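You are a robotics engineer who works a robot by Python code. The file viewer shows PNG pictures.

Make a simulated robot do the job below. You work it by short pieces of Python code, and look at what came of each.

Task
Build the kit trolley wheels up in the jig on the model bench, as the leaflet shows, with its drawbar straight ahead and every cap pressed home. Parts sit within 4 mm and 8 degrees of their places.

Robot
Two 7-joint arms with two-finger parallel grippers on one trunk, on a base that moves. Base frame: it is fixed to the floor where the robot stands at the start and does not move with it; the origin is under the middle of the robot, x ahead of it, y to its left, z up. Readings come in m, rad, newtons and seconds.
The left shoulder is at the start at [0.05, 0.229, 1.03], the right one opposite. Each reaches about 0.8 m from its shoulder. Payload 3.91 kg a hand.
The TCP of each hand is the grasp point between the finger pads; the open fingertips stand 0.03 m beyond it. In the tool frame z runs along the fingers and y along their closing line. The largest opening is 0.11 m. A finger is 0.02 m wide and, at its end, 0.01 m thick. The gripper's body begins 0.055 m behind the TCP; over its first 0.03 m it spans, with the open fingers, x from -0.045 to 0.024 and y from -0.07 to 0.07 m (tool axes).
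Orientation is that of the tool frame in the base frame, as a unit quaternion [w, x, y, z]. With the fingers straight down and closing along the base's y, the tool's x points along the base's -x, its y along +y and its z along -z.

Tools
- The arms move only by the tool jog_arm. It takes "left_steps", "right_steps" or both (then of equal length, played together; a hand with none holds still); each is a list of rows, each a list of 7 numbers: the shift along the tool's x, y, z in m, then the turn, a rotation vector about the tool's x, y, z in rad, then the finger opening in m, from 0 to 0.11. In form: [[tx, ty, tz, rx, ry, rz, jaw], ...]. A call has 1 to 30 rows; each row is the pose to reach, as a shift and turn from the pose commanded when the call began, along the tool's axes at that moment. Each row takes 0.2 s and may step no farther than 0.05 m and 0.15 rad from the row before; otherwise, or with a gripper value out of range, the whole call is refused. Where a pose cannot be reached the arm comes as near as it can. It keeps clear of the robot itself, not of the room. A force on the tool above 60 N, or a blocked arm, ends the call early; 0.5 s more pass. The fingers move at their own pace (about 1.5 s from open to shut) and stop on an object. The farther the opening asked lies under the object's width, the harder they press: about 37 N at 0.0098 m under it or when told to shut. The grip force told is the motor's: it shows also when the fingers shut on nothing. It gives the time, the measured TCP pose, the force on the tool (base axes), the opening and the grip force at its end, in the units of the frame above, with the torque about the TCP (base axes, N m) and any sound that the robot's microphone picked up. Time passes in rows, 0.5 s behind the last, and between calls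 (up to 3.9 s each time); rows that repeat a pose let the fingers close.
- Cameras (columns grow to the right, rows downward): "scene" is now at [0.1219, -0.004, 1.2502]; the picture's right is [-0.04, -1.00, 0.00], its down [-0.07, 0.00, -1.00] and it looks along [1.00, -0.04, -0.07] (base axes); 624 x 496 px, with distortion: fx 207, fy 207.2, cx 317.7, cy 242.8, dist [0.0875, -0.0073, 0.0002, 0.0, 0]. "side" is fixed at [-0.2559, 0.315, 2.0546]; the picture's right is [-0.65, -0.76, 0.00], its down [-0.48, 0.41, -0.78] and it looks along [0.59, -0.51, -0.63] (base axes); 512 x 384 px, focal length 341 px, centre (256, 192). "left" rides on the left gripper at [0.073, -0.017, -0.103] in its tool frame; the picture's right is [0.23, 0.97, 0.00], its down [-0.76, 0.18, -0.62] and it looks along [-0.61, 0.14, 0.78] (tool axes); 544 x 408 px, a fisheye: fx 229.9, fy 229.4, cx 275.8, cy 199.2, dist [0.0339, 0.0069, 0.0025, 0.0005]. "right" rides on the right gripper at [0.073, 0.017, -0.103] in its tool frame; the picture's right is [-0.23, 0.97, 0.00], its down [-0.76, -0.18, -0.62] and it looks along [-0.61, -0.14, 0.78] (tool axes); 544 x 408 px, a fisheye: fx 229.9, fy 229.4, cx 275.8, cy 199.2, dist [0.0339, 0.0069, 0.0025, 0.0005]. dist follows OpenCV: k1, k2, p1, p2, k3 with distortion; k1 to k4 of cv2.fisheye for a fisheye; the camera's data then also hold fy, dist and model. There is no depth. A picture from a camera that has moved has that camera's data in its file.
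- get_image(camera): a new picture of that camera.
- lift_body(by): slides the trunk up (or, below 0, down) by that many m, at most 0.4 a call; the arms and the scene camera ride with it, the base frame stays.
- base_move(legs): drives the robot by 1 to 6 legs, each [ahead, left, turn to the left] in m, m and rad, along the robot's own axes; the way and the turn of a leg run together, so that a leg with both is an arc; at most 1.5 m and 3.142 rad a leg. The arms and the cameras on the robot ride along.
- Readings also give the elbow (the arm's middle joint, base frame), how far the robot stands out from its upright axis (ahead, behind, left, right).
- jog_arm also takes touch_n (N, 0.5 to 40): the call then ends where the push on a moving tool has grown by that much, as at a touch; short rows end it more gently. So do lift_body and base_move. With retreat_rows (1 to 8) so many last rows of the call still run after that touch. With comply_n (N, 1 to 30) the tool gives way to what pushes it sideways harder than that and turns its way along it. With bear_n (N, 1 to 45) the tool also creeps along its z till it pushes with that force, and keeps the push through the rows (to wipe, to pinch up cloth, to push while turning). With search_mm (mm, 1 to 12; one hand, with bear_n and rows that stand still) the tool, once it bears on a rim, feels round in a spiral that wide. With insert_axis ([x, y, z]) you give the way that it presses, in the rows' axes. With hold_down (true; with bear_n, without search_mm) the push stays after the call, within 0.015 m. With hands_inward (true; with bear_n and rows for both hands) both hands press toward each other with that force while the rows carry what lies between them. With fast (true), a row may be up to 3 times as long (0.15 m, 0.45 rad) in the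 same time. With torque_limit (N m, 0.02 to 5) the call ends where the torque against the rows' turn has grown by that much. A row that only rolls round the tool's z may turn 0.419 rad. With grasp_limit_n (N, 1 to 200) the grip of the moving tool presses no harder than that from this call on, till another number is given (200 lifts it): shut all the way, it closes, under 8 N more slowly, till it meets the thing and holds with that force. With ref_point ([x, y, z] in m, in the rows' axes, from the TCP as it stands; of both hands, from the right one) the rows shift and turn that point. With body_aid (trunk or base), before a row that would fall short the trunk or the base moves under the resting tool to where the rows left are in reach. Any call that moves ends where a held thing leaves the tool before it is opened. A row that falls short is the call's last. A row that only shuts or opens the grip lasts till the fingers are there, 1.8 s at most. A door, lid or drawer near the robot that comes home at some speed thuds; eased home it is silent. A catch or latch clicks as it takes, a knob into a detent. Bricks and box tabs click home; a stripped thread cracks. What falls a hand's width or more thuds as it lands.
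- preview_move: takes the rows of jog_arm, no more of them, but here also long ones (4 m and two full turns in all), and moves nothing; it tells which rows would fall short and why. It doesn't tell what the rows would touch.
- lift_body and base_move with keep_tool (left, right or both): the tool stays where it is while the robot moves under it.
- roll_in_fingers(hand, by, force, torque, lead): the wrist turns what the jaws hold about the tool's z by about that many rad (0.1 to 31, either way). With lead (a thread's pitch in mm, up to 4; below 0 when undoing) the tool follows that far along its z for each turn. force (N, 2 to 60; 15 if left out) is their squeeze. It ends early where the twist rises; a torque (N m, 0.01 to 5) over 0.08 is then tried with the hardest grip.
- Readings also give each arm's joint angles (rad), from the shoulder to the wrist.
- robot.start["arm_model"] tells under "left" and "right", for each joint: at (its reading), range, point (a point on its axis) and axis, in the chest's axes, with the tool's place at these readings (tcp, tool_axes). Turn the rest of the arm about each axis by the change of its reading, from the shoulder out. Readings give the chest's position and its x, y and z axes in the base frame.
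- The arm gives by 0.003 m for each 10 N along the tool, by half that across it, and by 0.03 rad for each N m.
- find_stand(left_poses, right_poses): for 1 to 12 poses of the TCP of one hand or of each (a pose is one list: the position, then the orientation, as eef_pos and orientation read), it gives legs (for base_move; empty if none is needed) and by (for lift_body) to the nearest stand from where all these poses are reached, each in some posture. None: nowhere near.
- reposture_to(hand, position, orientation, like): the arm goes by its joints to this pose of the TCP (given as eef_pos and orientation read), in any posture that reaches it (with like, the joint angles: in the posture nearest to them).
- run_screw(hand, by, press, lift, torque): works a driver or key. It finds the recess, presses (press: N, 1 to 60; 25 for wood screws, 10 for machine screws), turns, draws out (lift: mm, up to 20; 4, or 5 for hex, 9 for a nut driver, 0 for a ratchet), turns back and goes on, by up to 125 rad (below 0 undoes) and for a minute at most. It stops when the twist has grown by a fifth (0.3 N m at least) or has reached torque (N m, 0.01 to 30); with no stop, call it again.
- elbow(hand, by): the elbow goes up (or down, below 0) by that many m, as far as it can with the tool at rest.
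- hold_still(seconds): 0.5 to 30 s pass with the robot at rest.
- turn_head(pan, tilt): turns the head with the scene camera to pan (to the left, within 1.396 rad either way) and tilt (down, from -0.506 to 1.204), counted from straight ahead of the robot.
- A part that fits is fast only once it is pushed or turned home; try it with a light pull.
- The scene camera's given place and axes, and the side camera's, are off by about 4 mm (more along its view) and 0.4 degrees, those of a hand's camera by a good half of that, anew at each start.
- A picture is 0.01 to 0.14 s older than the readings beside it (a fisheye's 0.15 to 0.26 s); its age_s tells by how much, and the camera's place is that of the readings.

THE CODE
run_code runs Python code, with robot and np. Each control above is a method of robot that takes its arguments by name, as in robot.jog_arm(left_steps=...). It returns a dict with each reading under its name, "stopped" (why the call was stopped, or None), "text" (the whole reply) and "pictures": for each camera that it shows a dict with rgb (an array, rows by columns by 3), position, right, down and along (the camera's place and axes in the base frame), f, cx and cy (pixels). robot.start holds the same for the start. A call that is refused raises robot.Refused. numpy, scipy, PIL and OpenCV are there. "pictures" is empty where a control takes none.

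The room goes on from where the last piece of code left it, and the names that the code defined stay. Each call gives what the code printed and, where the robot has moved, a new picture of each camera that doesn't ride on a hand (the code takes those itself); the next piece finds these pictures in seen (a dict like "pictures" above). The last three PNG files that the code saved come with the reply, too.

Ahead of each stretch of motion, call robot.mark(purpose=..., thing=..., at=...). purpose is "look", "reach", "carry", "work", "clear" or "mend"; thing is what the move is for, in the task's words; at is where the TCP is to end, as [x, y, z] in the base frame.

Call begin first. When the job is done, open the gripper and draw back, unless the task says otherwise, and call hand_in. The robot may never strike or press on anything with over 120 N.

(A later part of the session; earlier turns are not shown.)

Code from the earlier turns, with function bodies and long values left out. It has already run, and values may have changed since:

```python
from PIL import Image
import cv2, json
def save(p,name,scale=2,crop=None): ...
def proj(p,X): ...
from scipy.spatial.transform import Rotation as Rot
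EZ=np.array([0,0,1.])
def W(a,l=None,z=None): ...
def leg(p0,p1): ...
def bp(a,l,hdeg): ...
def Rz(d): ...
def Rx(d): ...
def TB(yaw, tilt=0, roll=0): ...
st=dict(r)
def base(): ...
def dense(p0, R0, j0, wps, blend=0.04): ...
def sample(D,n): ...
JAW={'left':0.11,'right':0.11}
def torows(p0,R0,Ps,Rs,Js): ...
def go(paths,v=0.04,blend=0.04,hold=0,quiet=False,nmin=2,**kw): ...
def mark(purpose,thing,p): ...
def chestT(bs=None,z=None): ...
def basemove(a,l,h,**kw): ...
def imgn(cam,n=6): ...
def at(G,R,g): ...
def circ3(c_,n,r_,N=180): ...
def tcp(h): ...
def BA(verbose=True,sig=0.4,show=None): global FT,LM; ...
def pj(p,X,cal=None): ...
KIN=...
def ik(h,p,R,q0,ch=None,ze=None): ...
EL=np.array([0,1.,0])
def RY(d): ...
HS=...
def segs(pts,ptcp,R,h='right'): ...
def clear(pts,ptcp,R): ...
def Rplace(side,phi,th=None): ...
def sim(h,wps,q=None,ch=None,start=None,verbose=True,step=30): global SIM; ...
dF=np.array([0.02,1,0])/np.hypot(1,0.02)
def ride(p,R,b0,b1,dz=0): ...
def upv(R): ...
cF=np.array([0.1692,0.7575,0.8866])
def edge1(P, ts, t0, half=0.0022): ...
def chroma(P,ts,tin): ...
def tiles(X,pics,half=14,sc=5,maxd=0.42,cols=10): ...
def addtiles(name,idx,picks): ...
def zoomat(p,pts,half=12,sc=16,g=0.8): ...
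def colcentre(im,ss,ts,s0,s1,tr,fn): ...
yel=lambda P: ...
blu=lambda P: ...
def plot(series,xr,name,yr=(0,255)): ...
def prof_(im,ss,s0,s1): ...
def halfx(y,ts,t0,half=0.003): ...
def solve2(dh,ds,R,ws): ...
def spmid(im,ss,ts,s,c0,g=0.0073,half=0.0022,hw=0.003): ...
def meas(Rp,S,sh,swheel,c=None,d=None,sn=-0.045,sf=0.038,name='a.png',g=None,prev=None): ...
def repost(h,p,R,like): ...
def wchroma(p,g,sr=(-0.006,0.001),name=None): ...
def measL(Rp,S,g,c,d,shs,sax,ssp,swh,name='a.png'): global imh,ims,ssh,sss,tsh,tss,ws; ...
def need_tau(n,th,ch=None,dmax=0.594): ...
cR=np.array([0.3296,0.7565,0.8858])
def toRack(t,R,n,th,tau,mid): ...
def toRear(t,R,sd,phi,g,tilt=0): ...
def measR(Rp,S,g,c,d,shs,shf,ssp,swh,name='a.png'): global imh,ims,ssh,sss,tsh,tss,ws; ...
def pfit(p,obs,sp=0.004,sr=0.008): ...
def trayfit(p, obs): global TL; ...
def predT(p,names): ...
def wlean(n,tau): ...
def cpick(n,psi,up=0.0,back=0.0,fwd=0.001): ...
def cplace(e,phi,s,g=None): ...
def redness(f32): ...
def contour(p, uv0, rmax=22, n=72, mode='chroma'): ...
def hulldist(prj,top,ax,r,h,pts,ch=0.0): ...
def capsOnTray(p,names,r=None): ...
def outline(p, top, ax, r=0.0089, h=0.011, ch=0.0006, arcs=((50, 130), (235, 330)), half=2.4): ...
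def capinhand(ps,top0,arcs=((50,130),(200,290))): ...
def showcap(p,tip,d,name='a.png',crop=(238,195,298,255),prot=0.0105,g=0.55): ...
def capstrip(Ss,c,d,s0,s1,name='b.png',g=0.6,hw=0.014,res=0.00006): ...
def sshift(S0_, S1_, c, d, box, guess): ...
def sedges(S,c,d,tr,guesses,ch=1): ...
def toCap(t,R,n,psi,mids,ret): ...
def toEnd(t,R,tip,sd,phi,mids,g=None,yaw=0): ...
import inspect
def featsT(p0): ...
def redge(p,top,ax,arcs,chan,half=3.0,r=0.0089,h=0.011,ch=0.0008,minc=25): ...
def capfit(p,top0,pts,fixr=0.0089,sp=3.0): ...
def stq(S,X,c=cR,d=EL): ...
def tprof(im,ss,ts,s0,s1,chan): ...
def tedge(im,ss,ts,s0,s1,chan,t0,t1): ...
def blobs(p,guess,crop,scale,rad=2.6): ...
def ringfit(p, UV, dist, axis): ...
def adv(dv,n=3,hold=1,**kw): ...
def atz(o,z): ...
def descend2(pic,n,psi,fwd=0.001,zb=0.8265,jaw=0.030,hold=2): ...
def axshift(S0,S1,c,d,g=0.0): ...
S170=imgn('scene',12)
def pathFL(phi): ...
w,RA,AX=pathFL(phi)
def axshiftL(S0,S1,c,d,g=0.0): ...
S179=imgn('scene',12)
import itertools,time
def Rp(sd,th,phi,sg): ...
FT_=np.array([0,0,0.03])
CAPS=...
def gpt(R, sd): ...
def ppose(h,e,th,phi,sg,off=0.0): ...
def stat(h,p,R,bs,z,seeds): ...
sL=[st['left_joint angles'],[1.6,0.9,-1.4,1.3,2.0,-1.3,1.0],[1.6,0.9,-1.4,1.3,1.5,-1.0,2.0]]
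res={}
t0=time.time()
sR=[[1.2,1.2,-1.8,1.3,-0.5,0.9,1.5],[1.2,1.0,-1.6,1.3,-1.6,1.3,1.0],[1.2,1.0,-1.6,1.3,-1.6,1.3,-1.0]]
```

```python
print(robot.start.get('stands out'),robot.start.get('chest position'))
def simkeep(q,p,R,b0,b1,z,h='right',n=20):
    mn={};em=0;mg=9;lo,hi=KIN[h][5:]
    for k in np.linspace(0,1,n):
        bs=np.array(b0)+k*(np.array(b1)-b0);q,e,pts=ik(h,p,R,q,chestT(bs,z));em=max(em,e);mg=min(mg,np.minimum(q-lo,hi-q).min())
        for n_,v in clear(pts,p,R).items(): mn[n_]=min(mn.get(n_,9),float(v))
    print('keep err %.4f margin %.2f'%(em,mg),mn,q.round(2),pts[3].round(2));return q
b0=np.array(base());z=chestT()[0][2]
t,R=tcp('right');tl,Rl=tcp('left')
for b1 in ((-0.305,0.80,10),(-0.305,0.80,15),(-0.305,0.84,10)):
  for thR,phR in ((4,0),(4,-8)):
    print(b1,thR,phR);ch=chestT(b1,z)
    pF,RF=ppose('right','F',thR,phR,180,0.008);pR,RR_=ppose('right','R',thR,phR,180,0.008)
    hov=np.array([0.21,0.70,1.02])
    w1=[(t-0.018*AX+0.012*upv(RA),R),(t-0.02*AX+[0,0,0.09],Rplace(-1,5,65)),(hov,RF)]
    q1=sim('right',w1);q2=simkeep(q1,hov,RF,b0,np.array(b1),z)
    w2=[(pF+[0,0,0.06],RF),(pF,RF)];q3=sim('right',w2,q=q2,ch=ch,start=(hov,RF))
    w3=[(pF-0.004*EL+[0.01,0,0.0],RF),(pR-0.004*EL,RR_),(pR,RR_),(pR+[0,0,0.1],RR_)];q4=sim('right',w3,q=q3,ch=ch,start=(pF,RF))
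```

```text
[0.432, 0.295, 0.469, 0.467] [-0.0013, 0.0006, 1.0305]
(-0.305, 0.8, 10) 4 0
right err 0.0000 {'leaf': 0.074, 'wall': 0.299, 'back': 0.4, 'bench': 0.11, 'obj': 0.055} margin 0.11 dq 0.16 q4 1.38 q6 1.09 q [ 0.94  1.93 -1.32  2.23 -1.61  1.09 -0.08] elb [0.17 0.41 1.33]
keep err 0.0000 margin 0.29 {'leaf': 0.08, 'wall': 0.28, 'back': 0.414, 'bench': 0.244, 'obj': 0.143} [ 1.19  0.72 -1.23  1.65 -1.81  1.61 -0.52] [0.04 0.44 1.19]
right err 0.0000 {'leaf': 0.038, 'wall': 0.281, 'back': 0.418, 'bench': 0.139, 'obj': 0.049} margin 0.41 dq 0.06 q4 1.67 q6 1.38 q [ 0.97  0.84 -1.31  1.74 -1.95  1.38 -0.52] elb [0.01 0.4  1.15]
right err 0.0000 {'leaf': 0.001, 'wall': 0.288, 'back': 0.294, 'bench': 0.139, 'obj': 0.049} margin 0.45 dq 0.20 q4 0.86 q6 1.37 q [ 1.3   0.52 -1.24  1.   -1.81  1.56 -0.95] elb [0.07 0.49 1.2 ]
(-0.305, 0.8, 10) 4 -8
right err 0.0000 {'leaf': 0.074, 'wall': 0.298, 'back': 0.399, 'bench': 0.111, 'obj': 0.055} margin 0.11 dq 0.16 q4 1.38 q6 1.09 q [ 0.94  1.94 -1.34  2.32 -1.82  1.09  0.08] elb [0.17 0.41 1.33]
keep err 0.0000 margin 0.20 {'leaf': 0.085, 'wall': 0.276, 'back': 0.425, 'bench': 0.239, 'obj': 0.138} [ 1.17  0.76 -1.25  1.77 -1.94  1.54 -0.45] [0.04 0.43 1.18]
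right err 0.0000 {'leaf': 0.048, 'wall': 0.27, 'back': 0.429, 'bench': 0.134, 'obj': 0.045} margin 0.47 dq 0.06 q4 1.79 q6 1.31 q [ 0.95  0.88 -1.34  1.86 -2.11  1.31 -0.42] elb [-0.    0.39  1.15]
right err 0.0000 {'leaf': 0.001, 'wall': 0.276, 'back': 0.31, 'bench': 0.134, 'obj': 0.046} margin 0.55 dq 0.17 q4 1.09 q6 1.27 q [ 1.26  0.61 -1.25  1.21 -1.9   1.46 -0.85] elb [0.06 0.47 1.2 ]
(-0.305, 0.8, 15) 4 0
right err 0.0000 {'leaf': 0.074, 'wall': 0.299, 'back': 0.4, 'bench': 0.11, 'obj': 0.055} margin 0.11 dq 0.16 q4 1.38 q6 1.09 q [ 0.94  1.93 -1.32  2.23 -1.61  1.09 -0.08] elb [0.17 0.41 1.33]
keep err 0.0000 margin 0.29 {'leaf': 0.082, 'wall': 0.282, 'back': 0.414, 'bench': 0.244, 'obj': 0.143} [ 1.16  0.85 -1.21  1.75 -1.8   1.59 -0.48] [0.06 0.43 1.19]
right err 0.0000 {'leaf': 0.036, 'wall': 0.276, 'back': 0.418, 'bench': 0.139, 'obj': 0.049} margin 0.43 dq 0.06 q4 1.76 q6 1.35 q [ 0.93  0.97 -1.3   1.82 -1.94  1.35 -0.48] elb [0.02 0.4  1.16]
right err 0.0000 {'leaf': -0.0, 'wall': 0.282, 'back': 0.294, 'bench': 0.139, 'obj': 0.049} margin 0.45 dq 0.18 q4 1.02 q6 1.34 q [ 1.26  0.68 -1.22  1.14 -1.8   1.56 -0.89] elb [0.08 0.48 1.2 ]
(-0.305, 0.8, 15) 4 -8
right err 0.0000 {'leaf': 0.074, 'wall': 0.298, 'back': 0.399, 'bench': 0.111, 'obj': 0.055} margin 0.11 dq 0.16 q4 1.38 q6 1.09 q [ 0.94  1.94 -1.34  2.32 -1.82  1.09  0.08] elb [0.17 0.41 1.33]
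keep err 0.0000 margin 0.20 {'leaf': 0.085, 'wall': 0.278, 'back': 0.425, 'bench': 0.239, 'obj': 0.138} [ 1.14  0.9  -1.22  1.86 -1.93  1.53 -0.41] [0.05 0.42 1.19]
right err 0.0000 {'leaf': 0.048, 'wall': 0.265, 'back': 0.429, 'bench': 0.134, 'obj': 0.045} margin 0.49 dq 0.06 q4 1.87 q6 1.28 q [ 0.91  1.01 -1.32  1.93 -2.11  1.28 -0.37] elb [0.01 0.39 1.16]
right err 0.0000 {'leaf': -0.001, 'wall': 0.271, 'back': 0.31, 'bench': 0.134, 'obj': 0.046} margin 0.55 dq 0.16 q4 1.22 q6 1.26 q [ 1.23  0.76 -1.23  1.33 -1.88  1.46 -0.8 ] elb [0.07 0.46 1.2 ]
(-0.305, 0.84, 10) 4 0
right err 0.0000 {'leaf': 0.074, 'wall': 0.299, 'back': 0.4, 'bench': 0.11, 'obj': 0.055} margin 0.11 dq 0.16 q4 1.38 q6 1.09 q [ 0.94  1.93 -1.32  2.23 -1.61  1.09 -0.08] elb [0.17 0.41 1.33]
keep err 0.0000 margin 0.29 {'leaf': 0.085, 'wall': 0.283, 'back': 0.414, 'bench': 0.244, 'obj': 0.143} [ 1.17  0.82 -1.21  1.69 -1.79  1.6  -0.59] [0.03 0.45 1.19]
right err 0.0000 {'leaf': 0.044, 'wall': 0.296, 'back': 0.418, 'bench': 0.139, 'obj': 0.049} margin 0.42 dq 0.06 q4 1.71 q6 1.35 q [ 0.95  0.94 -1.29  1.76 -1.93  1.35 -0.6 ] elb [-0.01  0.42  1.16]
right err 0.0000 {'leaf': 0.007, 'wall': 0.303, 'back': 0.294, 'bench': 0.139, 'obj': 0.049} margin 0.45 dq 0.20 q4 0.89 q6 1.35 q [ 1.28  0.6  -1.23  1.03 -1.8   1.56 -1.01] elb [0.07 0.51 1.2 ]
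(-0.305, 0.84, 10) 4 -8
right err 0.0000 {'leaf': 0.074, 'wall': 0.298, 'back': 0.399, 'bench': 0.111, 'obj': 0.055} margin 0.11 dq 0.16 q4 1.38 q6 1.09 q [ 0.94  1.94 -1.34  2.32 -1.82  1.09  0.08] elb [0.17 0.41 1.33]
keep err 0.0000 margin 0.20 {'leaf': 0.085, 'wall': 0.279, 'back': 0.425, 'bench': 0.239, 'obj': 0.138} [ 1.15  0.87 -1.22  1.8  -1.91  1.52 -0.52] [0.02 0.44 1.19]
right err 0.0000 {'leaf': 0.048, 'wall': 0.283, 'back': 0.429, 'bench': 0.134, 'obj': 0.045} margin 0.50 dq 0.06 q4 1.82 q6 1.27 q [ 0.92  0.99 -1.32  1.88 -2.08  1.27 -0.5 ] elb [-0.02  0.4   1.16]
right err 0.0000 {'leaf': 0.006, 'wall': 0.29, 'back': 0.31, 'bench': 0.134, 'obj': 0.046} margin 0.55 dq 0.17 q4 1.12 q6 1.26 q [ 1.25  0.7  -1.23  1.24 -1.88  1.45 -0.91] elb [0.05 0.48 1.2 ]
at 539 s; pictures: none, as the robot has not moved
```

```python
import io,contextlib
t0=time.time()
def chainR(b1,thR,phR,ze=None,verbose=False):
    with contextlib.redirect_stdout(io.StringIO()) if not verbose else contextlib.nullcontext():
        ch=chestT(b1,z);pF,RF=ppose('right','F',thR,phR,180,0.008);pR,RR_=ppose('right','R',thR,phR,180,0.008)
        hov=np.array([0.20,0.70,1.02]);w1=[(t-0.018*AX+0.012*upv(RA),R),(t-0.02*AX+[0,0,0.09],Rplace(-1,5,65)),(hov,RF)]
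        if (thR,phR) not in Q1: Q1[thR,phR]=sim('right',w1)
        q2=simkeep(Q1[thR,phR],hov,RF,b0,np.array(b1),z,n=10)
        if ze: q2=ik('right',hov,RF,q2,ch,ze=ze)[0];q2=ik('right',hov,RF,q2,ch)[0]
        sim('right',[(pF+[0,0,0.06],RF),(pF,RF),(pR,RR_)],q=q2,ch=ch,start=(hov,RF),step=40)
    return dict(SIM)
Q1={}
for l in (0.84,0.90,0.96,1.02):
    for hd in (-25,-15,-5,5):
        b1=(-0.305,l,hd)
        l_=max((stat('left',*ppose('left','R',th,phi,0),b1,z,sL[:2])[:4]+(th,phi) for th in (20,35) for phi in (-20,-35)),key=lambda x:x[0])
        o_=[]
        for phR in (-8,-20,-32):
            s_=chainR(b1,4,phR);o_.append('ph%d err%.3f leaf%.3f mg%.2f q4 %.2f'%(phR,s_['err'],s_['leaf'],s_['margin'],s_['q4']))
        print(b1,'L',l_,o_)
print(time.time()-t0)
```

```text
(-0.305, 0.84, -25) L (0.06, 'obj', 0.066, 0.6, 20, -20) ['ph-8 err0.088 leaf0.020 mg0.00 q4 0.03', 'ph-20 err0.022 leaf0.047 mg0.00 q4 0.16', 'ph-32 err0.000 leaf0.047 mg0.12 q4 0.41']
(-0.305, 0.84, -15) L (0.06, 'obj', 0.066, 0.64, 20, -20) ['ph-8 err0.023 leaf0.037 mg0.09 q4 0.13', 'ph-20 err0.000 leaf0.037 mg0.32 q4 0.51', 'ph-32 err0.000 leaf0.037 mg0.41 q4 0.89']
(-0.305, 0.84, -5) L (0.06, 'obj', 0.066, 0.56, 20, -20) ['ph-8 err0.000 leaf0.024 mg0.47 q4 0.51', 'ph-20 err0.000 leaf0.023 mg0.55 q4 0.95', 'ph-32 err0.000 leaf0.027 mg0.32 q4 1.18']
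(-0.305, 0.84, 5) L (0.048, 'obj', 0.061, 0.43, 20, -35) ['ph-8 err0.000 leaf0.011 mg0.48 q4 0.94', 'ph-20 err0.000 leaf0.009 mg0.48 q4 1.22', 'ph-32 err0.000 leaf0.020 mg0.23 q4 1.40']
(-0.305, 0.9, -25) L (0.06, 'obj', 0.066, 0.64, 20, -20) ['ph-8 err0.068 leaf0.047 mg0.03 q4 0.06', 'ph-20 err0.031 leaf0.047 mg0.10 q4 0.18', 'ph-32 err0.000 leaf0.047 mg0.23 q4 0.43']
(-0.305, 0.9, -15) L (0.06, 'obj', 0.066, 0.66, 20, -20) ['ph-8 err0.028 leaf0.045 mg0.15 q4 0.18', 'ph-20 err0.000 leaf0.045 mg0.43 q4 0.54', 'ph-32 err0.000 leaf0.044 mg0.45 q4 0.90']
(-0.305, 0.9, -5) L (0.054, 'obj', 0.061, 0.49, 20, -35) ['ph-8 err0.000 leaf0.034 mg0.49 q4 0.54', 'ph-20 err0.000 leaf0.031 mg0.62 q4 0.96', 'ph-32 err0.000 leaf0.035 mg0.34 q4 1.19']
(-0.305, 0.9, 5) L (0.035, 'obj', 0.061, 0.3, 20, -35) ['ph-8 err0.000 leaf0.022 mg0.52 q4 0.95', 'ph-20 err0.000 leaf0.021 mg0.47 q4 1.22', 'ph-32 err0.000 leaf0.030 mg0.23 q4 1.40']
(-0.305, 0.96, -25) L (0.06, 'obj', 0.066, 0.67, 20, -20) ['ph-8 err0.066 leaf0.047 mg0.07 q4 0.11', 'ph-20 err0.036 leaf0.047 mg0.03 q4 0.06', 'ph-32 err0.000 leaf0.047 mg0.27 q4 0.30']
(-0.305, 0.96, -15) L (0.06, 'obj', 0.061, 0.56, 20, -35) ['ph-8 err0.031 leaf0.047 mg0.02 q4 0.06', 'ph-20 err0.000 leaf0.047 mg0.43 q4 0.47', 'ph-32 err0.000 leaf0.047 mg0.53 q4 0.86']
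(-0.305, 0.96, -5) L (0.045, 'obj', 0.061, 0.4, 20, -35) ['ph-8 err0.000 leaf0.044 mg0.42 q4 0.46', 'ph-20 err0.000 leaf0.041 mg0.66 q4 0.92', 'ph-32 err0.000 leaf0.045 mg0.41 q4 1.15']
(-0.305, 0.96, 5) L (-1, 20, -20) ['ph-8 err0.000 leaf0.036 mg0.57 q4 0.90', 'ph-20 err0.000 leaf0.033 mg0.51 q4 1.18', 'ph-32 err0.000 leaf0.041 mg0.28 q4 1.37']
(-0.305, 1.02, -25) L (0.06, 'obj', 0.066, 0.58, 20, -20) ['ph-8 err0.081 leaf0.047 mg0.04 q4 0.07', 'ph-20 err0.047 leaf0.047 mg0.00 q4 0.03', 'ph-32 err0.013 leaf0.047 mg0.14 q4 0.17']
(-0.305, 1.02, -15) L (0.053, 'obj', 0.061, 0.48, 20, -35) ['ph-8 err0.040 leaf0.047 mg0.20 q4 0.24', 'ph-20 err0.002 leaf0.047 mg0.16 q4 0.19', 'ph-32 err0.000 leaf0.047 mg0.56 q4 0.76']
(-0.305, 1.02, -5) L (0.02, 'obj', 0.072, 0.15, 35, -35) ['ph-8 err0.002 leaf0.047 mg0.01 q4 0.04', 'ph-20 err0.000 leaf0.047 mg0.72 q4 0.82', 'ph-32 err0.000 leaf0.047 mg0.46 q4 1.07']
(-0.305, 1.02, 5) L (-1, 20, -20) ['ph-8 err0.000 leaf0.047 mg0.62 q4 0.79', 'ph-20 err0.000 leaf0.045 mg0.59 q4 1.10', 'ph-32 err0.000 leaf0.047 mg0.37 q4 1.29']
5.876269102096558
at 539 s; pictures: none, as the robot has not moved
```

```python
b1=(-0.305,0.93,-8);ch=chestT(b1,z);thR,phR=5,-22
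s_=chainR(b1,thR,phR,verbose=True)
qL=np.array(st['left_joint angles']);pl_,Rl_=ride(tl,Rl,b0,b1);print(pl_,Rl_.round(2))
for sg in (0,90,-90,180):
  for thL,phL in ((20,-30),(30,-30)):
    pF,RF=ppose('left','F',thL,phL,sg,0.008);pR,RR_=ppose('left','R',thL,phL,sg,0.008)
    print(sg,thL,'x',RF[:,0].round(2),'turn %.0f'%np.degrees(np.linalg.norm(Rot.from_matrix(Rl_.T@RF).as_rotvec())),end=' ');sim('left',[(pF+[-0.01,0.02,0.08],RF),(pF,RF),(pR,RR_)],q=qL,ch=ch,start=(pl_,Rl_))
D=imgn('side',8)
im=cv2.resize(D['rgb'][90:250,120:280],None,fx=6,fy=6,interpolation=cv2.INTER_CUBIC)
def dots(X,col):
    for u,v in pj(D,np.array(X)): cv2.circle(im,(int((u-120+.5)*6),int((v-90+.5)*6)),2,col,-1)
for r_,col in ((0.2,(0,255,0)),(0.28,(255,0,0))): dots(circ3(np.array([b0[0],b0[1],0.02]),EZ,r_,48),col)
dots([[-0.01,l,0.02] for l in np.linspace(0.3,1.3,30)],(255,255,0));dots([[-0.01,l,0.82] for l in np.linspace(0.1,1.3,30)],(255,0,255))
Image.fromarray(im).save('a.png')
```

```text
right err 0.0000 {'leaf': 0.074, 'wall': 0.302, 'back': 0.399, 'bench': 0.11, 'obj': 0.055} margin 0.03 dq 0.13 q4 1.38 q6 1.17 q [ 0.92  1.92 -1.4   2.49 -2.24  1.17  0.39] elb [0.17 0.42 1.33]
keep err 0.0000 margin 0.03 {'leaf': 0.085, 'wall': 0.274, 'back': 0.455, 'bench': 0.226, 'obj': 0.125} [ 1.17  0.72 -1.27  1.74 -2.09  1.32 -0.74] [-0.09  0.48  1.18]
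right err 0.0000 {'leaf': 0.036, 'wall': 0.332, 'back': 0.337, 'bench': 0.119, 'obj': 0.033} margin 0.64 dq 0.21 q4 0.89 q6 1.00 q [ 1.13  0.38 -1.3   0.89 -2.01  1.   -1.21] elb [-0.03  0.56  1.15]
[0.1028 1.0308 1.298 ] [[-0.99  0.14 -0.  ]
 [ 0.14  0.99 -0.  ]
 [ 0.   -0.   -1.  ]]
0 20 x [ 0.17  0.94 -0.3 ] turn 93 left err 0.0000 {'leaf': 0.271, 'wall': 0.769, 'back': 0.348, 'bench': 0.101, 'obj': 0.04} margin 0.09 dq 0.14 q4 1.05 q6 0.58 q [ 1.35  0.18 -1.94  1.05  1.12 -0.58 -0.3 ] elb [0.08 1.14 1.2 ]
0 30 x [ 0.25  0.87 -0.43] turn 98 left err 0.0000 {'leaf': 0.29, 'wall': 0.788, 'back': 0.343, 'bench': 0.093, 'obj': 0.052} margin 0.09 dq 0.25 q4 1.05 q6 0.29 q [ 1.39  0.21 -2.1   1.05  1.41 -0.29 -0.47] elb [0.08 1.16 1.21]
90 20 x [0.87 0.   0.5 ] turn 178 left err 0.0000 {'leaf': 0.262, 'wall': 0.76, 'back': 0.34, 'bench': 0.107, 'obj': 0.034} margin 0.08 dq 0.16 q4 1.05 q6 0.46 q [ 1.46  0.12 -2.17  1.05  1.26 -0.46 -1.77] elb [0.08 1.13 1.22]
90 30 x [0.87 0.   0.5 ] turn 180 left err 0.0438 {'leaf': 0.281, 'wall': 0.779, 'back': 0.335, 'bench': 0.095, 'obj': 0.043} margin 0.00 dq 0.43 q4 1.09 q6 0.02 q [ 1.57  0.07 -2.57  1.09  2.86  0.03  3.  ] elb [0.08 1.12 1.25]
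-90 20 x [-0.87 -0.   -0.5 ] turn 36 left err 0.0000 {'leaf': 0.262, 'wall': 0.76, 'back': 0.356, 'bench': 0.107, 'obj': 0.034} margin 0.10 dq 0.14 q4 1.05 q6 0.64 q [ 1.29  0.2  -1.82  1.05  1.06 -0.64  1.22] elb [0.07 1.15 1.18]
-90 30 x [-0.87 -0.   -0.5 ] turn 41 left err 0.0000 {'leaf': 0.281, 'wall': 0.779, 'back': 0.352, 'bench': 0.095, 'obj': 0.043} margin 0.10 dq 0.19 q4 1.05 q6 0.41 q [ 1.28  0.26 -1.86  1.05  1.28 -0.41  1.02] elb [0.07 1.17 1.18]
180 20 x [-0.17 -0.94  0.3 ] turn 98 left err 0.0000 {'leaf': 0.245, 'wall': 0.742, 'back': 0.348, 'bench': 0.101, 'obj': 0.04} margin 0.00 dq 0.22 q4 1.05 q6 0.85 q [ 1.03  0.19 -1.31  1.05  0.78 -0.85  2.55] elb [0.05 1.15 1.12]
180 30 x [-0.25 -0.87  0.43] turn 97 left err 0.0000 {'leaf': 0.272, 'wall': 0.769, 'back': 0.343, 'bench': 0.093, 'obj': 0.053} margin 0.00 dq 0.18 q4 1.05 q6 0.60 q [ 1.08  0.27 -1.45  1.05  1.07 -0.6   2.42] elb [0.05 1.18 1.13]
Traceback (most recent call last):
  File "code359", line 11, in dots
    for u,v in pj(D,np.array(X)): cv2.circle(im,(int((u-120+.5)*6),int((v-90+.5)*6)),2,col,-1)
               ~~^^^^^^^^^^^^^^^
  File "code45", line 52, in pj
    def pj(p,X,cal=None): return proj(ce(p),W(np.atleast_2d(X)))
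                                      ~~^^^
  File "code45", line 51, in ce
    def ce(p): return cc(p,None,p.get('ex'))
                      ~~^^^^^^^^^^^^^^^^^^^^
  File "code20", line 14, in cc
    d=(cal or CAL)[p['cam']]
      ~~~~~~~~~~~~^^^^^^^^^^
KeyError: 'side'
at 539 s; pictures: none, as the robot has not moved
```

```python
im=cv2.resize(D['rgb'][90:250,120:280],None,fx=6,fy=6,interpolation=cv2.INTER_CUBIC)
def dots(X,col):
    for u,v in proj(D,W(np.array(X))): cv2.circle(im,(int((u-120+.5)*6),int((v-90+.5)*6)),2,col,-1)
for r_,col in ((0.2,(0,255,0)),(0.28,(255,0,0))): dots(circ3(np.array([b0[0],b0[1],0.02]),EZ,r_,48),col)
dots([[-0.01,l,0.02] for l in np.linspace(0.3,1.3,30)],(255,255,0));dots([[-0.01,l,0.82] for l in np.linspace(0.1,1.3,30)],(255,0,255))
Image.fromarray(im).save('a.png')
hov=np.array([0.21,0.73,1.02]);Rh=Rp(1,0,-3,180)
w1=[(t-0.018*AX+0.012*upv(RA),R),(t-0.02*AX+[0,0,0.09],Rplace(-1,5,65)),(hov,Rh)]
q1=sim('right',w1);q2=simkeep(q1,hov,Rh,b0,np.array(b1),z)
pF,RF=ppose('right','F',thR,phR,180,0.010);pR,RR_=ppose('right','R',thR,phR,180,0.010)
q3=sim('right',[(pF+[0,-0.004,0.07],RF),(pF,RF)],q=q2,ch=ch,start=(hov,Rh));q4=sim('right',[(pR,RR_)],q=q3,ch=ch,start=(pF,RF))
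print(leg(np.array(st['robot x, y, heading']),bp(*b1)))
```

```text
right err 0.0000 {'leaf': 0.074, 'wall': 0.329, 'back': 0.399, 'bench': 0.11, 'obj': 0.055} margin 0.11 dq 0.15 q4 1.38 q6 1.27 q [ 0.95  1.78 -1.26  2.2  -1.7   1.27  0.07] elb [0.19 0.44 1.3 ]
keep err 0.0000 margin 0.32 {'leaf': 0.082, 'wall': 0.319, 'back': 0.418, 'bench': 0.242, 'obj': 0.142} [ 1.27  0.46 -1.29  1.4  -1.9   1.62 -0.82] [-0.03  0.54  1.19]
right err 0.0000 {'leaf': 0.044, 'wall': 0.33, 'back': 0.423, 'bench': 0.119, 'obj': 0.042} margin 0.41 dq 0.12 q4 1.44 q6 1.08 q [ 0.94  0.85 -1.33  1.76 -2.25  1.08 -0.75] elb [-0.14  0.45  1.14]
right err 0.0000 {'leaf': 0.034, 'wall': 0.342, 'back': 0.337, 'bench': 0.119, 'obj': 0.034} margin 0.63 dq 0.17 q4 0.89 q6 1.01 q [ 1.12  0.38 -1.28  0.89 -2.02  1.01 -1.22] elb [-0.03  0.56  1.15]
[0.15479382129123426, 0.2744630211689536, -1.303571361758818]
at 539 s; pictures: a.png
```

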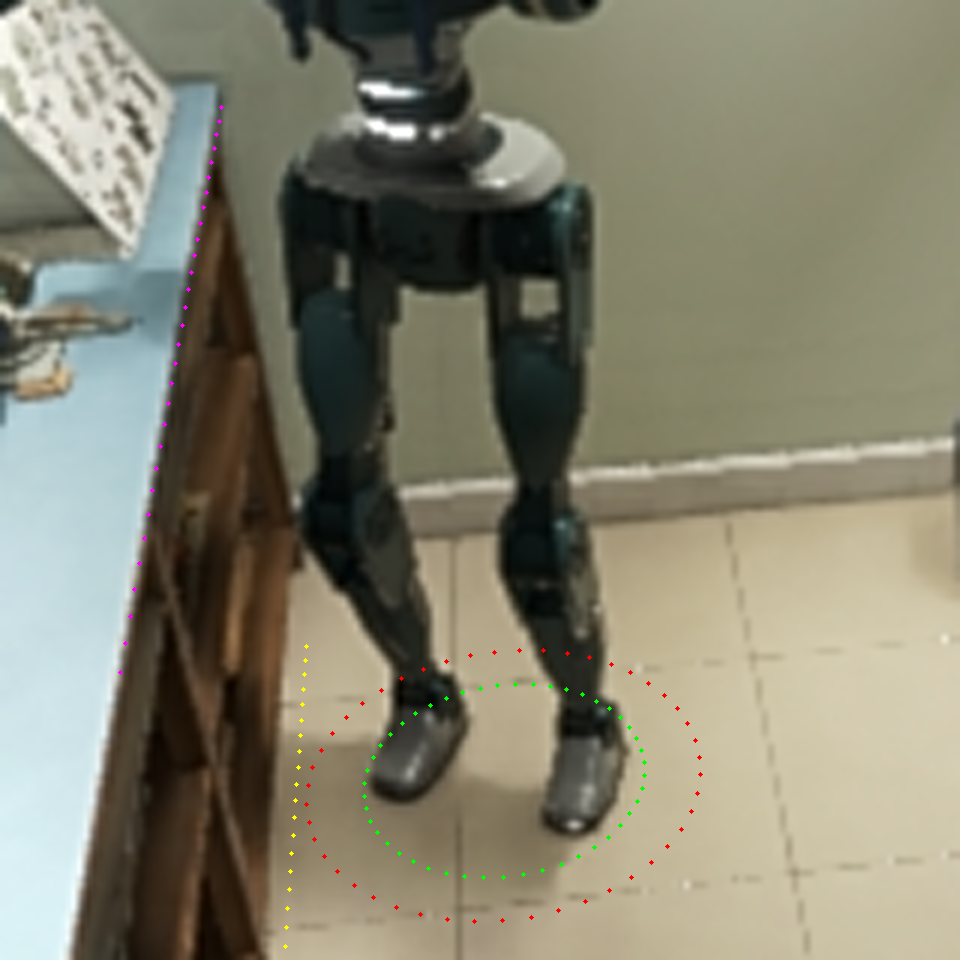

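```python
mark('clear','red cap',hov)
r=go({'right':[(w1[0][0],w1[0][1],0.027),(w1[1][0],w1[1][1],0.02),(hov,Rh,0.0)]})
print(np.round(st['right_joint angles'],2))
q2=simkeep(np.array(st['right_joint angles']),*tcp('right'),np.array(base()),np.array(b1),chestT()[0][2])
S180=imgn('scene',12)
capstrip([S179,S180],cF,dF,-0.085,0.085,res=0.00011,hw=0.014,g=1.0)
capstrip([S170,S180],cR,EL,-0.085,0.085,name='a.png',res=0.00011,hw=0.014,g=1.0)
```

```text
t 541.4 
  right [0.2094 0.7304 1.0197] z [ 0.05   0.002 -0.999] y [ 0.999 -0.006  0.05 ] w 0.001 g 0.0 F [-0.3  0.1  0.2] elb [0.2  0.44 1.3 ]
[ 1.03  1.77 -1.32  2.2  -1.71  1.28  0.07]
keep err 0.0000 margin 0.32 {'leaf': 0.088, 'wall': 0.319, 'back': 0.419, 'bench': 0.242, 'obj': 0.141} [ 1.3   0.47 -1.34  1.4  -1.86  1.59 -0.81] [-0.03  0.54  1.2 ]
at 541 s; pictures: scene, side, b.png, a.png
```

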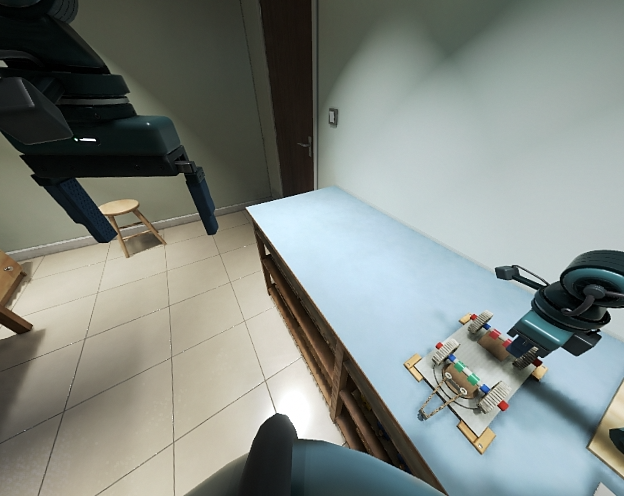

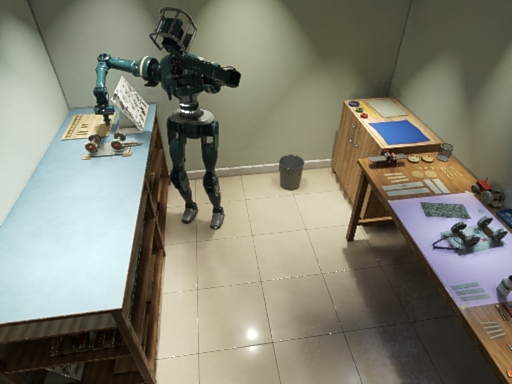

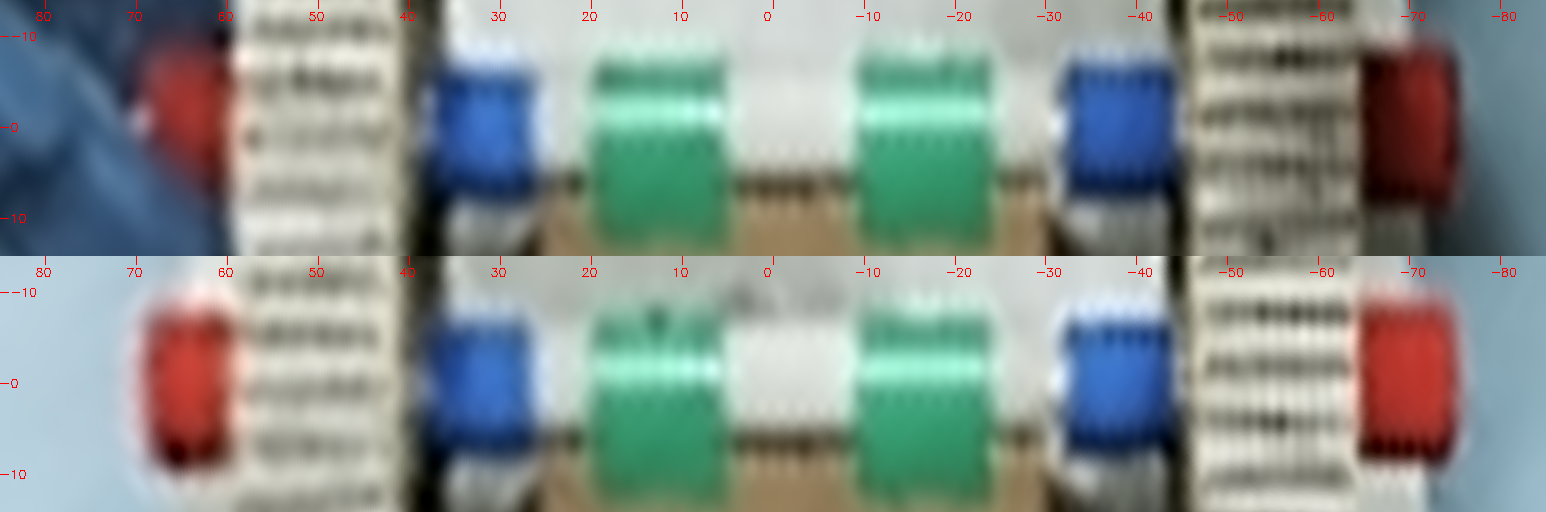

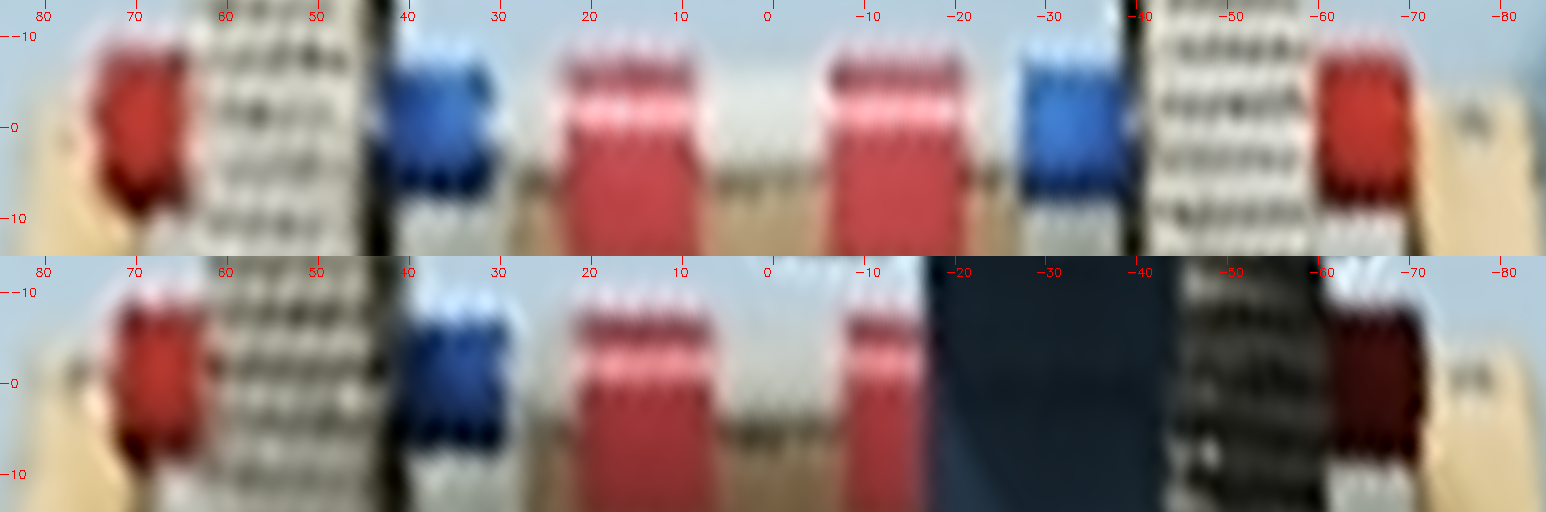

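```python
CAPS={('right','F'):np.array([0.1685,0.6843,0.886]),('right','R'):np.array([0.3296,0.6867,0.886]),('left','F'):np.array([0.1703,0.8245,0.886]),('left','R'):np.array([0.3296,0.8267,0.886])}
thL,phL=25,-30
mark('reach','red caps of the front axle',ppose('right','F',thR,phR,180)[0])
SHOW=['right','left']
r=basemove(*b1,keep_tool='right')
print(base(),chestT()[0],np.round(st['right_joint angles'],2),np.round(st['left_joint angles'],2))
S181=imgn('scene',12)
Image.fromarray(cv2.resize(S181['rgb'],None,fx=2,fy=2,interpolation=cv2.INTER_CUBIC)).save('a.png')
```

```text
t 552.7 ['cut short: leg 1']
  right [0.2068 0.7067 1.0189] z [ 0.048 -0.003 -0.999] y [ 0.998 -0.05   0.048] w 0.001 g 0.1 F [-1.4 -0.8 -0.4] elb [-0.04  0.52  1.2 ]
  left [0.1099 1.0145 1.2981] z [-0.002 -0.001 -1.   ] y [ 0.179  0.984 -0.002] w 0.1101 g 0.0 F [-0.7 -0.7  0. ] elb [0.05 1.29 1.37]
stands out [0.593, 0.295, 0.476, 0.422]
(np.float64(-0.3006485575519318), np.float64(0.9353879541890319), np.float64(-10.54557346073325)) [-0.2975  0.931   1.2673] [ 1.33  0.48 -1.38  1.4  -1.83  1.57 -0.8 ] [ 1.98  0.69 -1.36  1.81  2.02 -1.93  1.24]
at 553 s; pictures: scene, side, a.png
```

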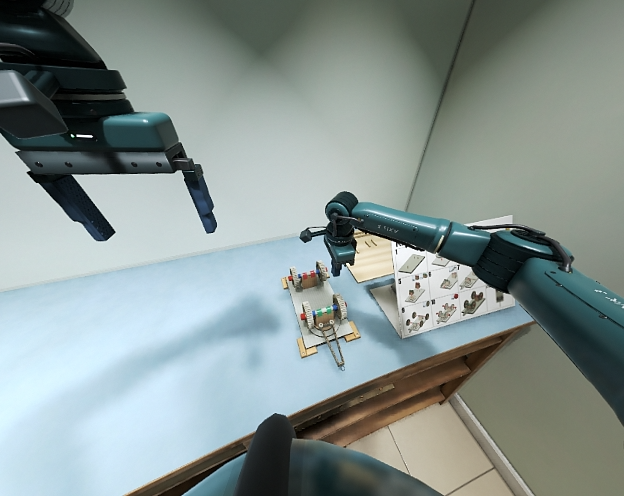

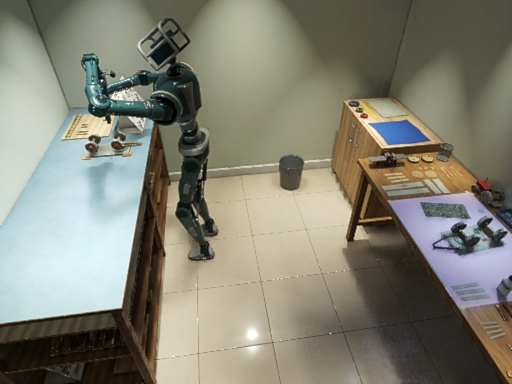

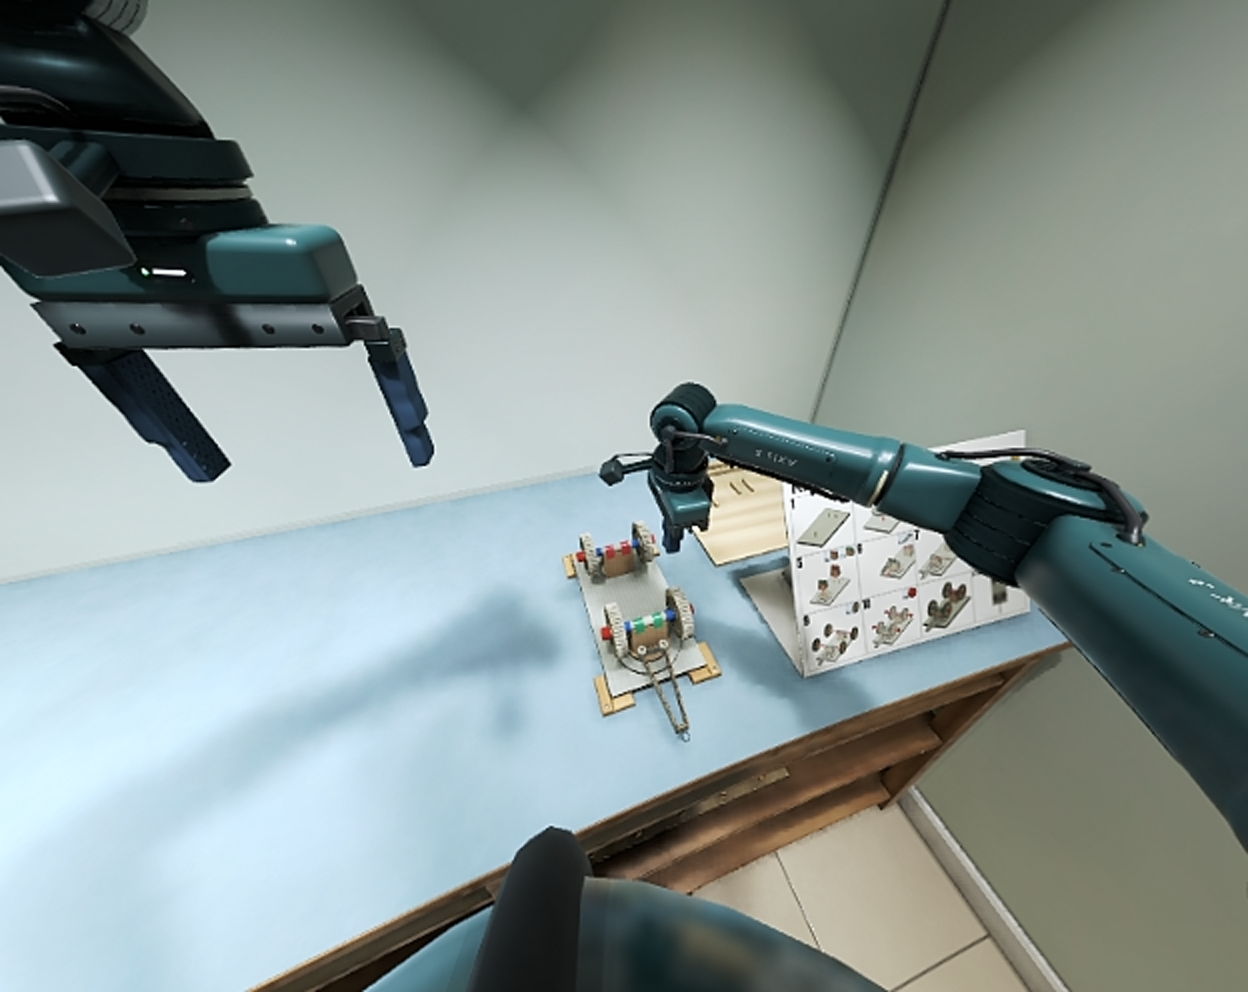

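```python
print(r['stopped']);print(r['text'])
im=cv2.resize(S181['rgb'][250:380,270:375],None,fx=8,fy=8,interpolation=cv2.INTER_CUBIC)
for u,v in pj(S181,np.array([LM[n] for n in ('sFL','sFR','sBL','sBR')]+list(CAPS.values())+[tcp('right')[0]+tcp('right')[1]@FT_])): cv2.circle(im,(int((u-270+.5)*8),int((v-250+.5)*8)),3,(255,0,255),-1)
Image.fromarray(im).save('a.png')
```

```text
None
time_s: 552.7
left_eef_pos: [1.5565, -0.1797, 1.2992]
left_orientation: [-0.001, -0.402, 0.916, -0.001]
left_force: [0.2, -1.0, 0.0]
left_ft_torque: [0.02, -0.01, -0.01]
left_width: 0.1101
left_grasp_force: 0.0
left_joint angles: [1.984, 0.689, -1.361, 1.806, 2.021, -1.934, 1.237]
left_elbow: [1.2938, -0.0833, 1.3711]
right_eef_pos: [1.8677, -0.2623, 1.0192]
right_orientation: [0.007, 0.302, 0.953, 0.023]
right_force: [-0.1, -1.6, -0.4]
right_ft_torque: [0.01, -0.01, 0.01]
right_width: 0.001
right_grasp_force: 0.1
right_joint angles: [1.326, 0.478, -1.381, 1.405, -1.833, 1.574, -0.801]
right_elbow: [1.8891, -0.569, 1.2024]
trunk travel left (down, up): [-0.488, 0.015]
robot x, y, heading: [1.4034, -0.5691, 0.823]
stands out: [0.593, 0.295, 0.476, 0.422]
chest position: [1.4088, -0.5688, 1.2673]
chest axes: [[0.6779, 0.7352, 0.0], [-0.7352, 0.6779, 0.0002], [0.0001, -0.0002, 1.0]]
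head pan, tilt: [-0.148, 0.649]
cut short: leg 1
at 553 s; pictures: a.png
```

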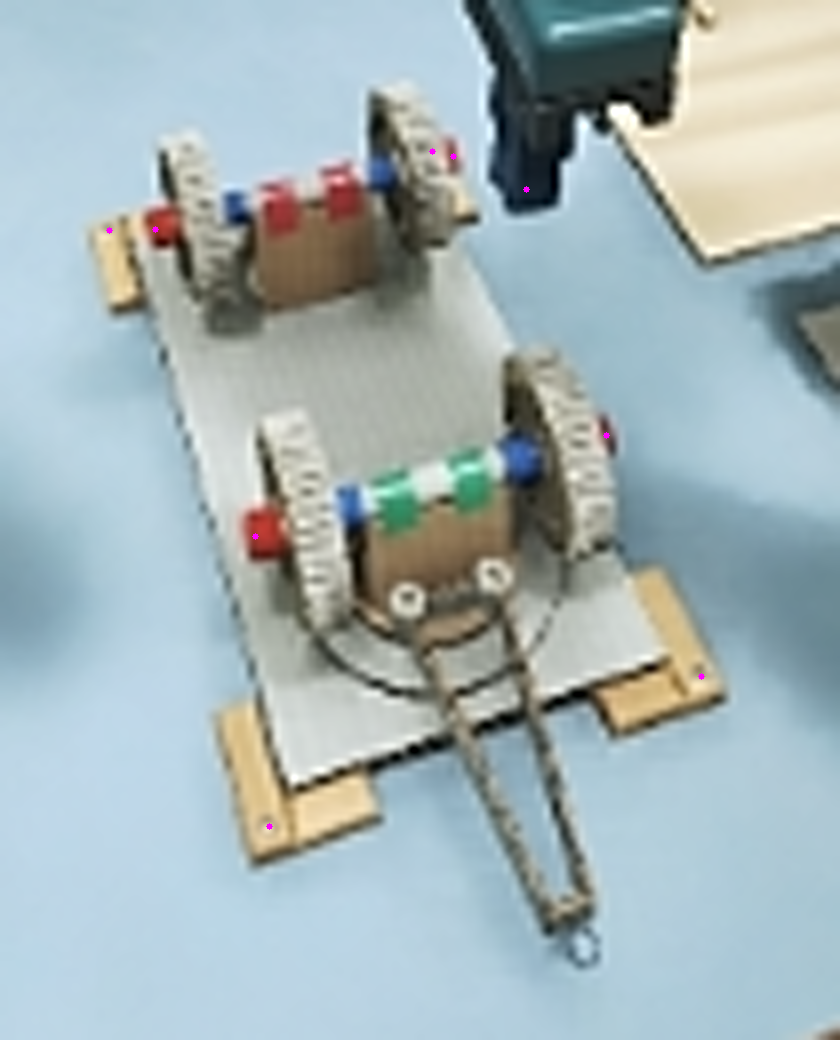

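```python
for k in CAPS: CAPS[k]=CAPS[k]*[1,1,0]+[0,0,0.8845]
pFr,RFr=ppose('right','F',thR,phR,180,0.009);pRr,_=ppose('right','R',thR,phR,180,0.009)
pFl,RFl=ppose('left','F',thL,phL,-90,0.009);pRl,_=ppose('left','R',thL,phL,-90,0.009)
print(pFr,pFl,gpt(RFr,1),gpt(RFl,-1))
wr=[(pFr+[0,-0.006,0.075],RFr,0.0),(pFr,RFr,0.0)];wl=[(pFl+[-0.01,0.02,0.08],RFl,0.0),(pFl,RFl,0.0)]
qr=sim('right',wr);trR=SIM['tr'];ql=sim('left',wl);trL=SIM['tr']
qr2=sim('right',[(pRr,RFr)],q=qr,start=(pFr,RFr));ql2=sim('left',[(pRl,RFl)],q=ql,start=(pFl,RFl))
def armgap(qr,pr,Rr,ql,pl,Rl):
    a=segs(ik('right',pr,Rr,qr)[2],pr,Rr);b=segs(ik('left',pl,Rl,ql)[2],pl,Rl);return (np.linalg.norm(a[:,None,:3]-b[None,:,:3],axis=2)-a[:,None,3]-b[None,:,3]).min()
print('gap',armgap(qr,pFr+0.009*EL,RFr,ql,pFl-0.009*EL,RFl),armgap(qr2,pRr+0.009*EL,RFr,ql2,pRl-0.009*EL,RFl))
rr_=torows(*tcp('right'),[wr[0][0],pFr,pFr+0.012*EL,pFr,pRr,pRr+0.012*EL],[RFr]*6,[0]*6);rl_=torows(*tcp('left'),[wl[0][0],pFl,pFl-0.012*EL,pFl,pRl,pRl-0.012*EL],[RFl]*6,[0]*6)
print(robot.preview_move(right_steps=rr_,left_steps=rl_)['text'][:800]);print(JAW)
```

```text
[0.1576 0.6627 0.9114] [0.1588 0.8552 0.9044] [0.01 0.   0.03] [ 0.   -0.01  0.03]
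right err 0.0000 {'leaf': 0.046, 'wall': 0.328, 'back': 0.425, 'bench': 0.117, 'obj': 0.039} margin 0.45 dq 0.12 q4 1.44 q6 1.05 q [ 1.03  0.81 -1.44  1.76 -2.22  1.05 -0.73] elb [-0.13  0.45  1.15]
left err 0.0000 {'leaf': 0.272, 'wall': 0.77, 'back': 0.513, 'bench': 0.1, 'obj': 0.038} margin 0.09 dq 0.15 q4 1.80 q6 0.92 q [ 1.15  0.47 -1.79  1.8   0.46 -0.92  1.81] elb [0.07 1.22 1.15]
right err 0.0000 {'leaf': 0.035, 'wall': 0.341, 'back': 0.337, 'bench': 0.117, 'obj': 0.032} margin 0.65 dq 0.17 q4 0.88 q6 0.98 q [ 1.17  0.34 -1.38  0.88 -1.96  0.98 -1.21] elb [-0.03  0.56  1.15]
left err 0.0000 {'leaf': 0.272, 'wall': 0.77, 'back': 0.354, 'bench': 0.1, 'obj': 0.038} margin 0.71 dq 0.12 q4 1.16 q6 0.54 q [ 1.29  0.31 -1.84  1.16  1.04 -0.54  1.27] elb [0.09 1.17 1.18]
gap 0.06728549645311477 0.0673214379280526
every row is in reach
{'left': 0.11, 'right': 0.0}
at 553 s; pictures: scene, side
```

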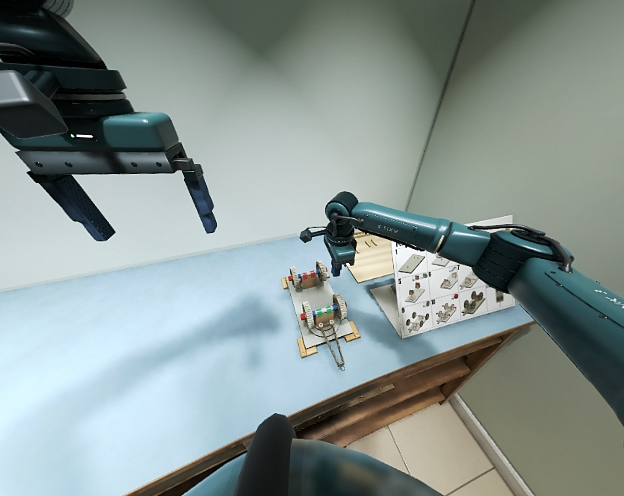

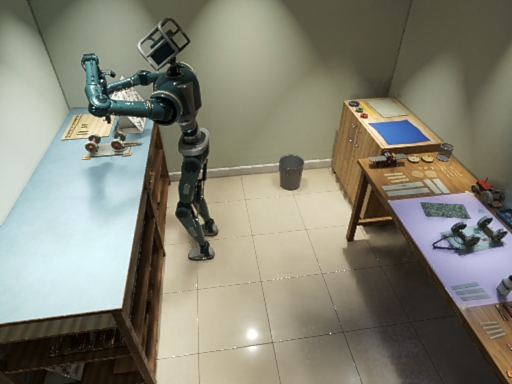

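```python
tl,Rl=tcp('left');pFl=pFl+0.002*EL
midl=(tl+0.6*(wl[0][0]-tl),(Rot.from_matrix(Rl)*Rot.from_rotvec(0.6*Rot.from_matrix(Rl.T@RFl).as_rotvec())).as_matrix(),0.0)
r=go({'right':wr,'left':[midl,wl[0],(pFl,RFl,0.0)]},hold=3)
print(np.round(st['right_joint angles'],2),np.round(st['left_joint angles'],2))
S182=imgn('scene',12);L182=imgn('left',8);R182=imgn('right',8)
for h,R_,sd in (('right',RFr,1),('left',RFl,-1)):
    p_,Rr_=tcp(h);print(h,'edge',p_+Rr_@gpt(R_,sd),'cap',CAPS[h,'F'])
capstrip([S182],cF,dF,-0.115,0.115,res=0.00015,hw=0.04,g=0.8)
save(L182['sh'][::-1,::-1],'a.png',3,(20,140,524,408));save(R182['sh'][::-1,::-1],'c.png',3,(20,140,524,408))
```

```text
t 555.9 
  right [0.1562 0.663  0.9126] z [ 0.375  0.086 -0.923] y [0.927 0.001 0.376] w 0.001 g 0.1 F [-0.1 -0.1  0.1] elb [-0.14  0.45  1.15]
  left [0.1601 0.8569 0.904 ] z [ 0.455 -0.424 -0.783] y [ 0.214  0.906 -0.366] w 0.0001 g 26.0 F [ 0.4 -0.  -0.9] elb [0.08 1.22 1.16]
[ 1.02  0.81 -1.44  1.76 -2.22  1.06 -0.73] [ 1.21  0.46 -1.86  1.8   0.46 -0.89  1.87]
right edge [0.1671 0.6755 0.8857] cap [0.1685 0.6843 0.8845]
left edge [0.1716 0.8352 0.8842] cap [0.1703 0.8245 0.8845]
at 556 s; pictures: scene, side, b.png, a.png, c.png
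```

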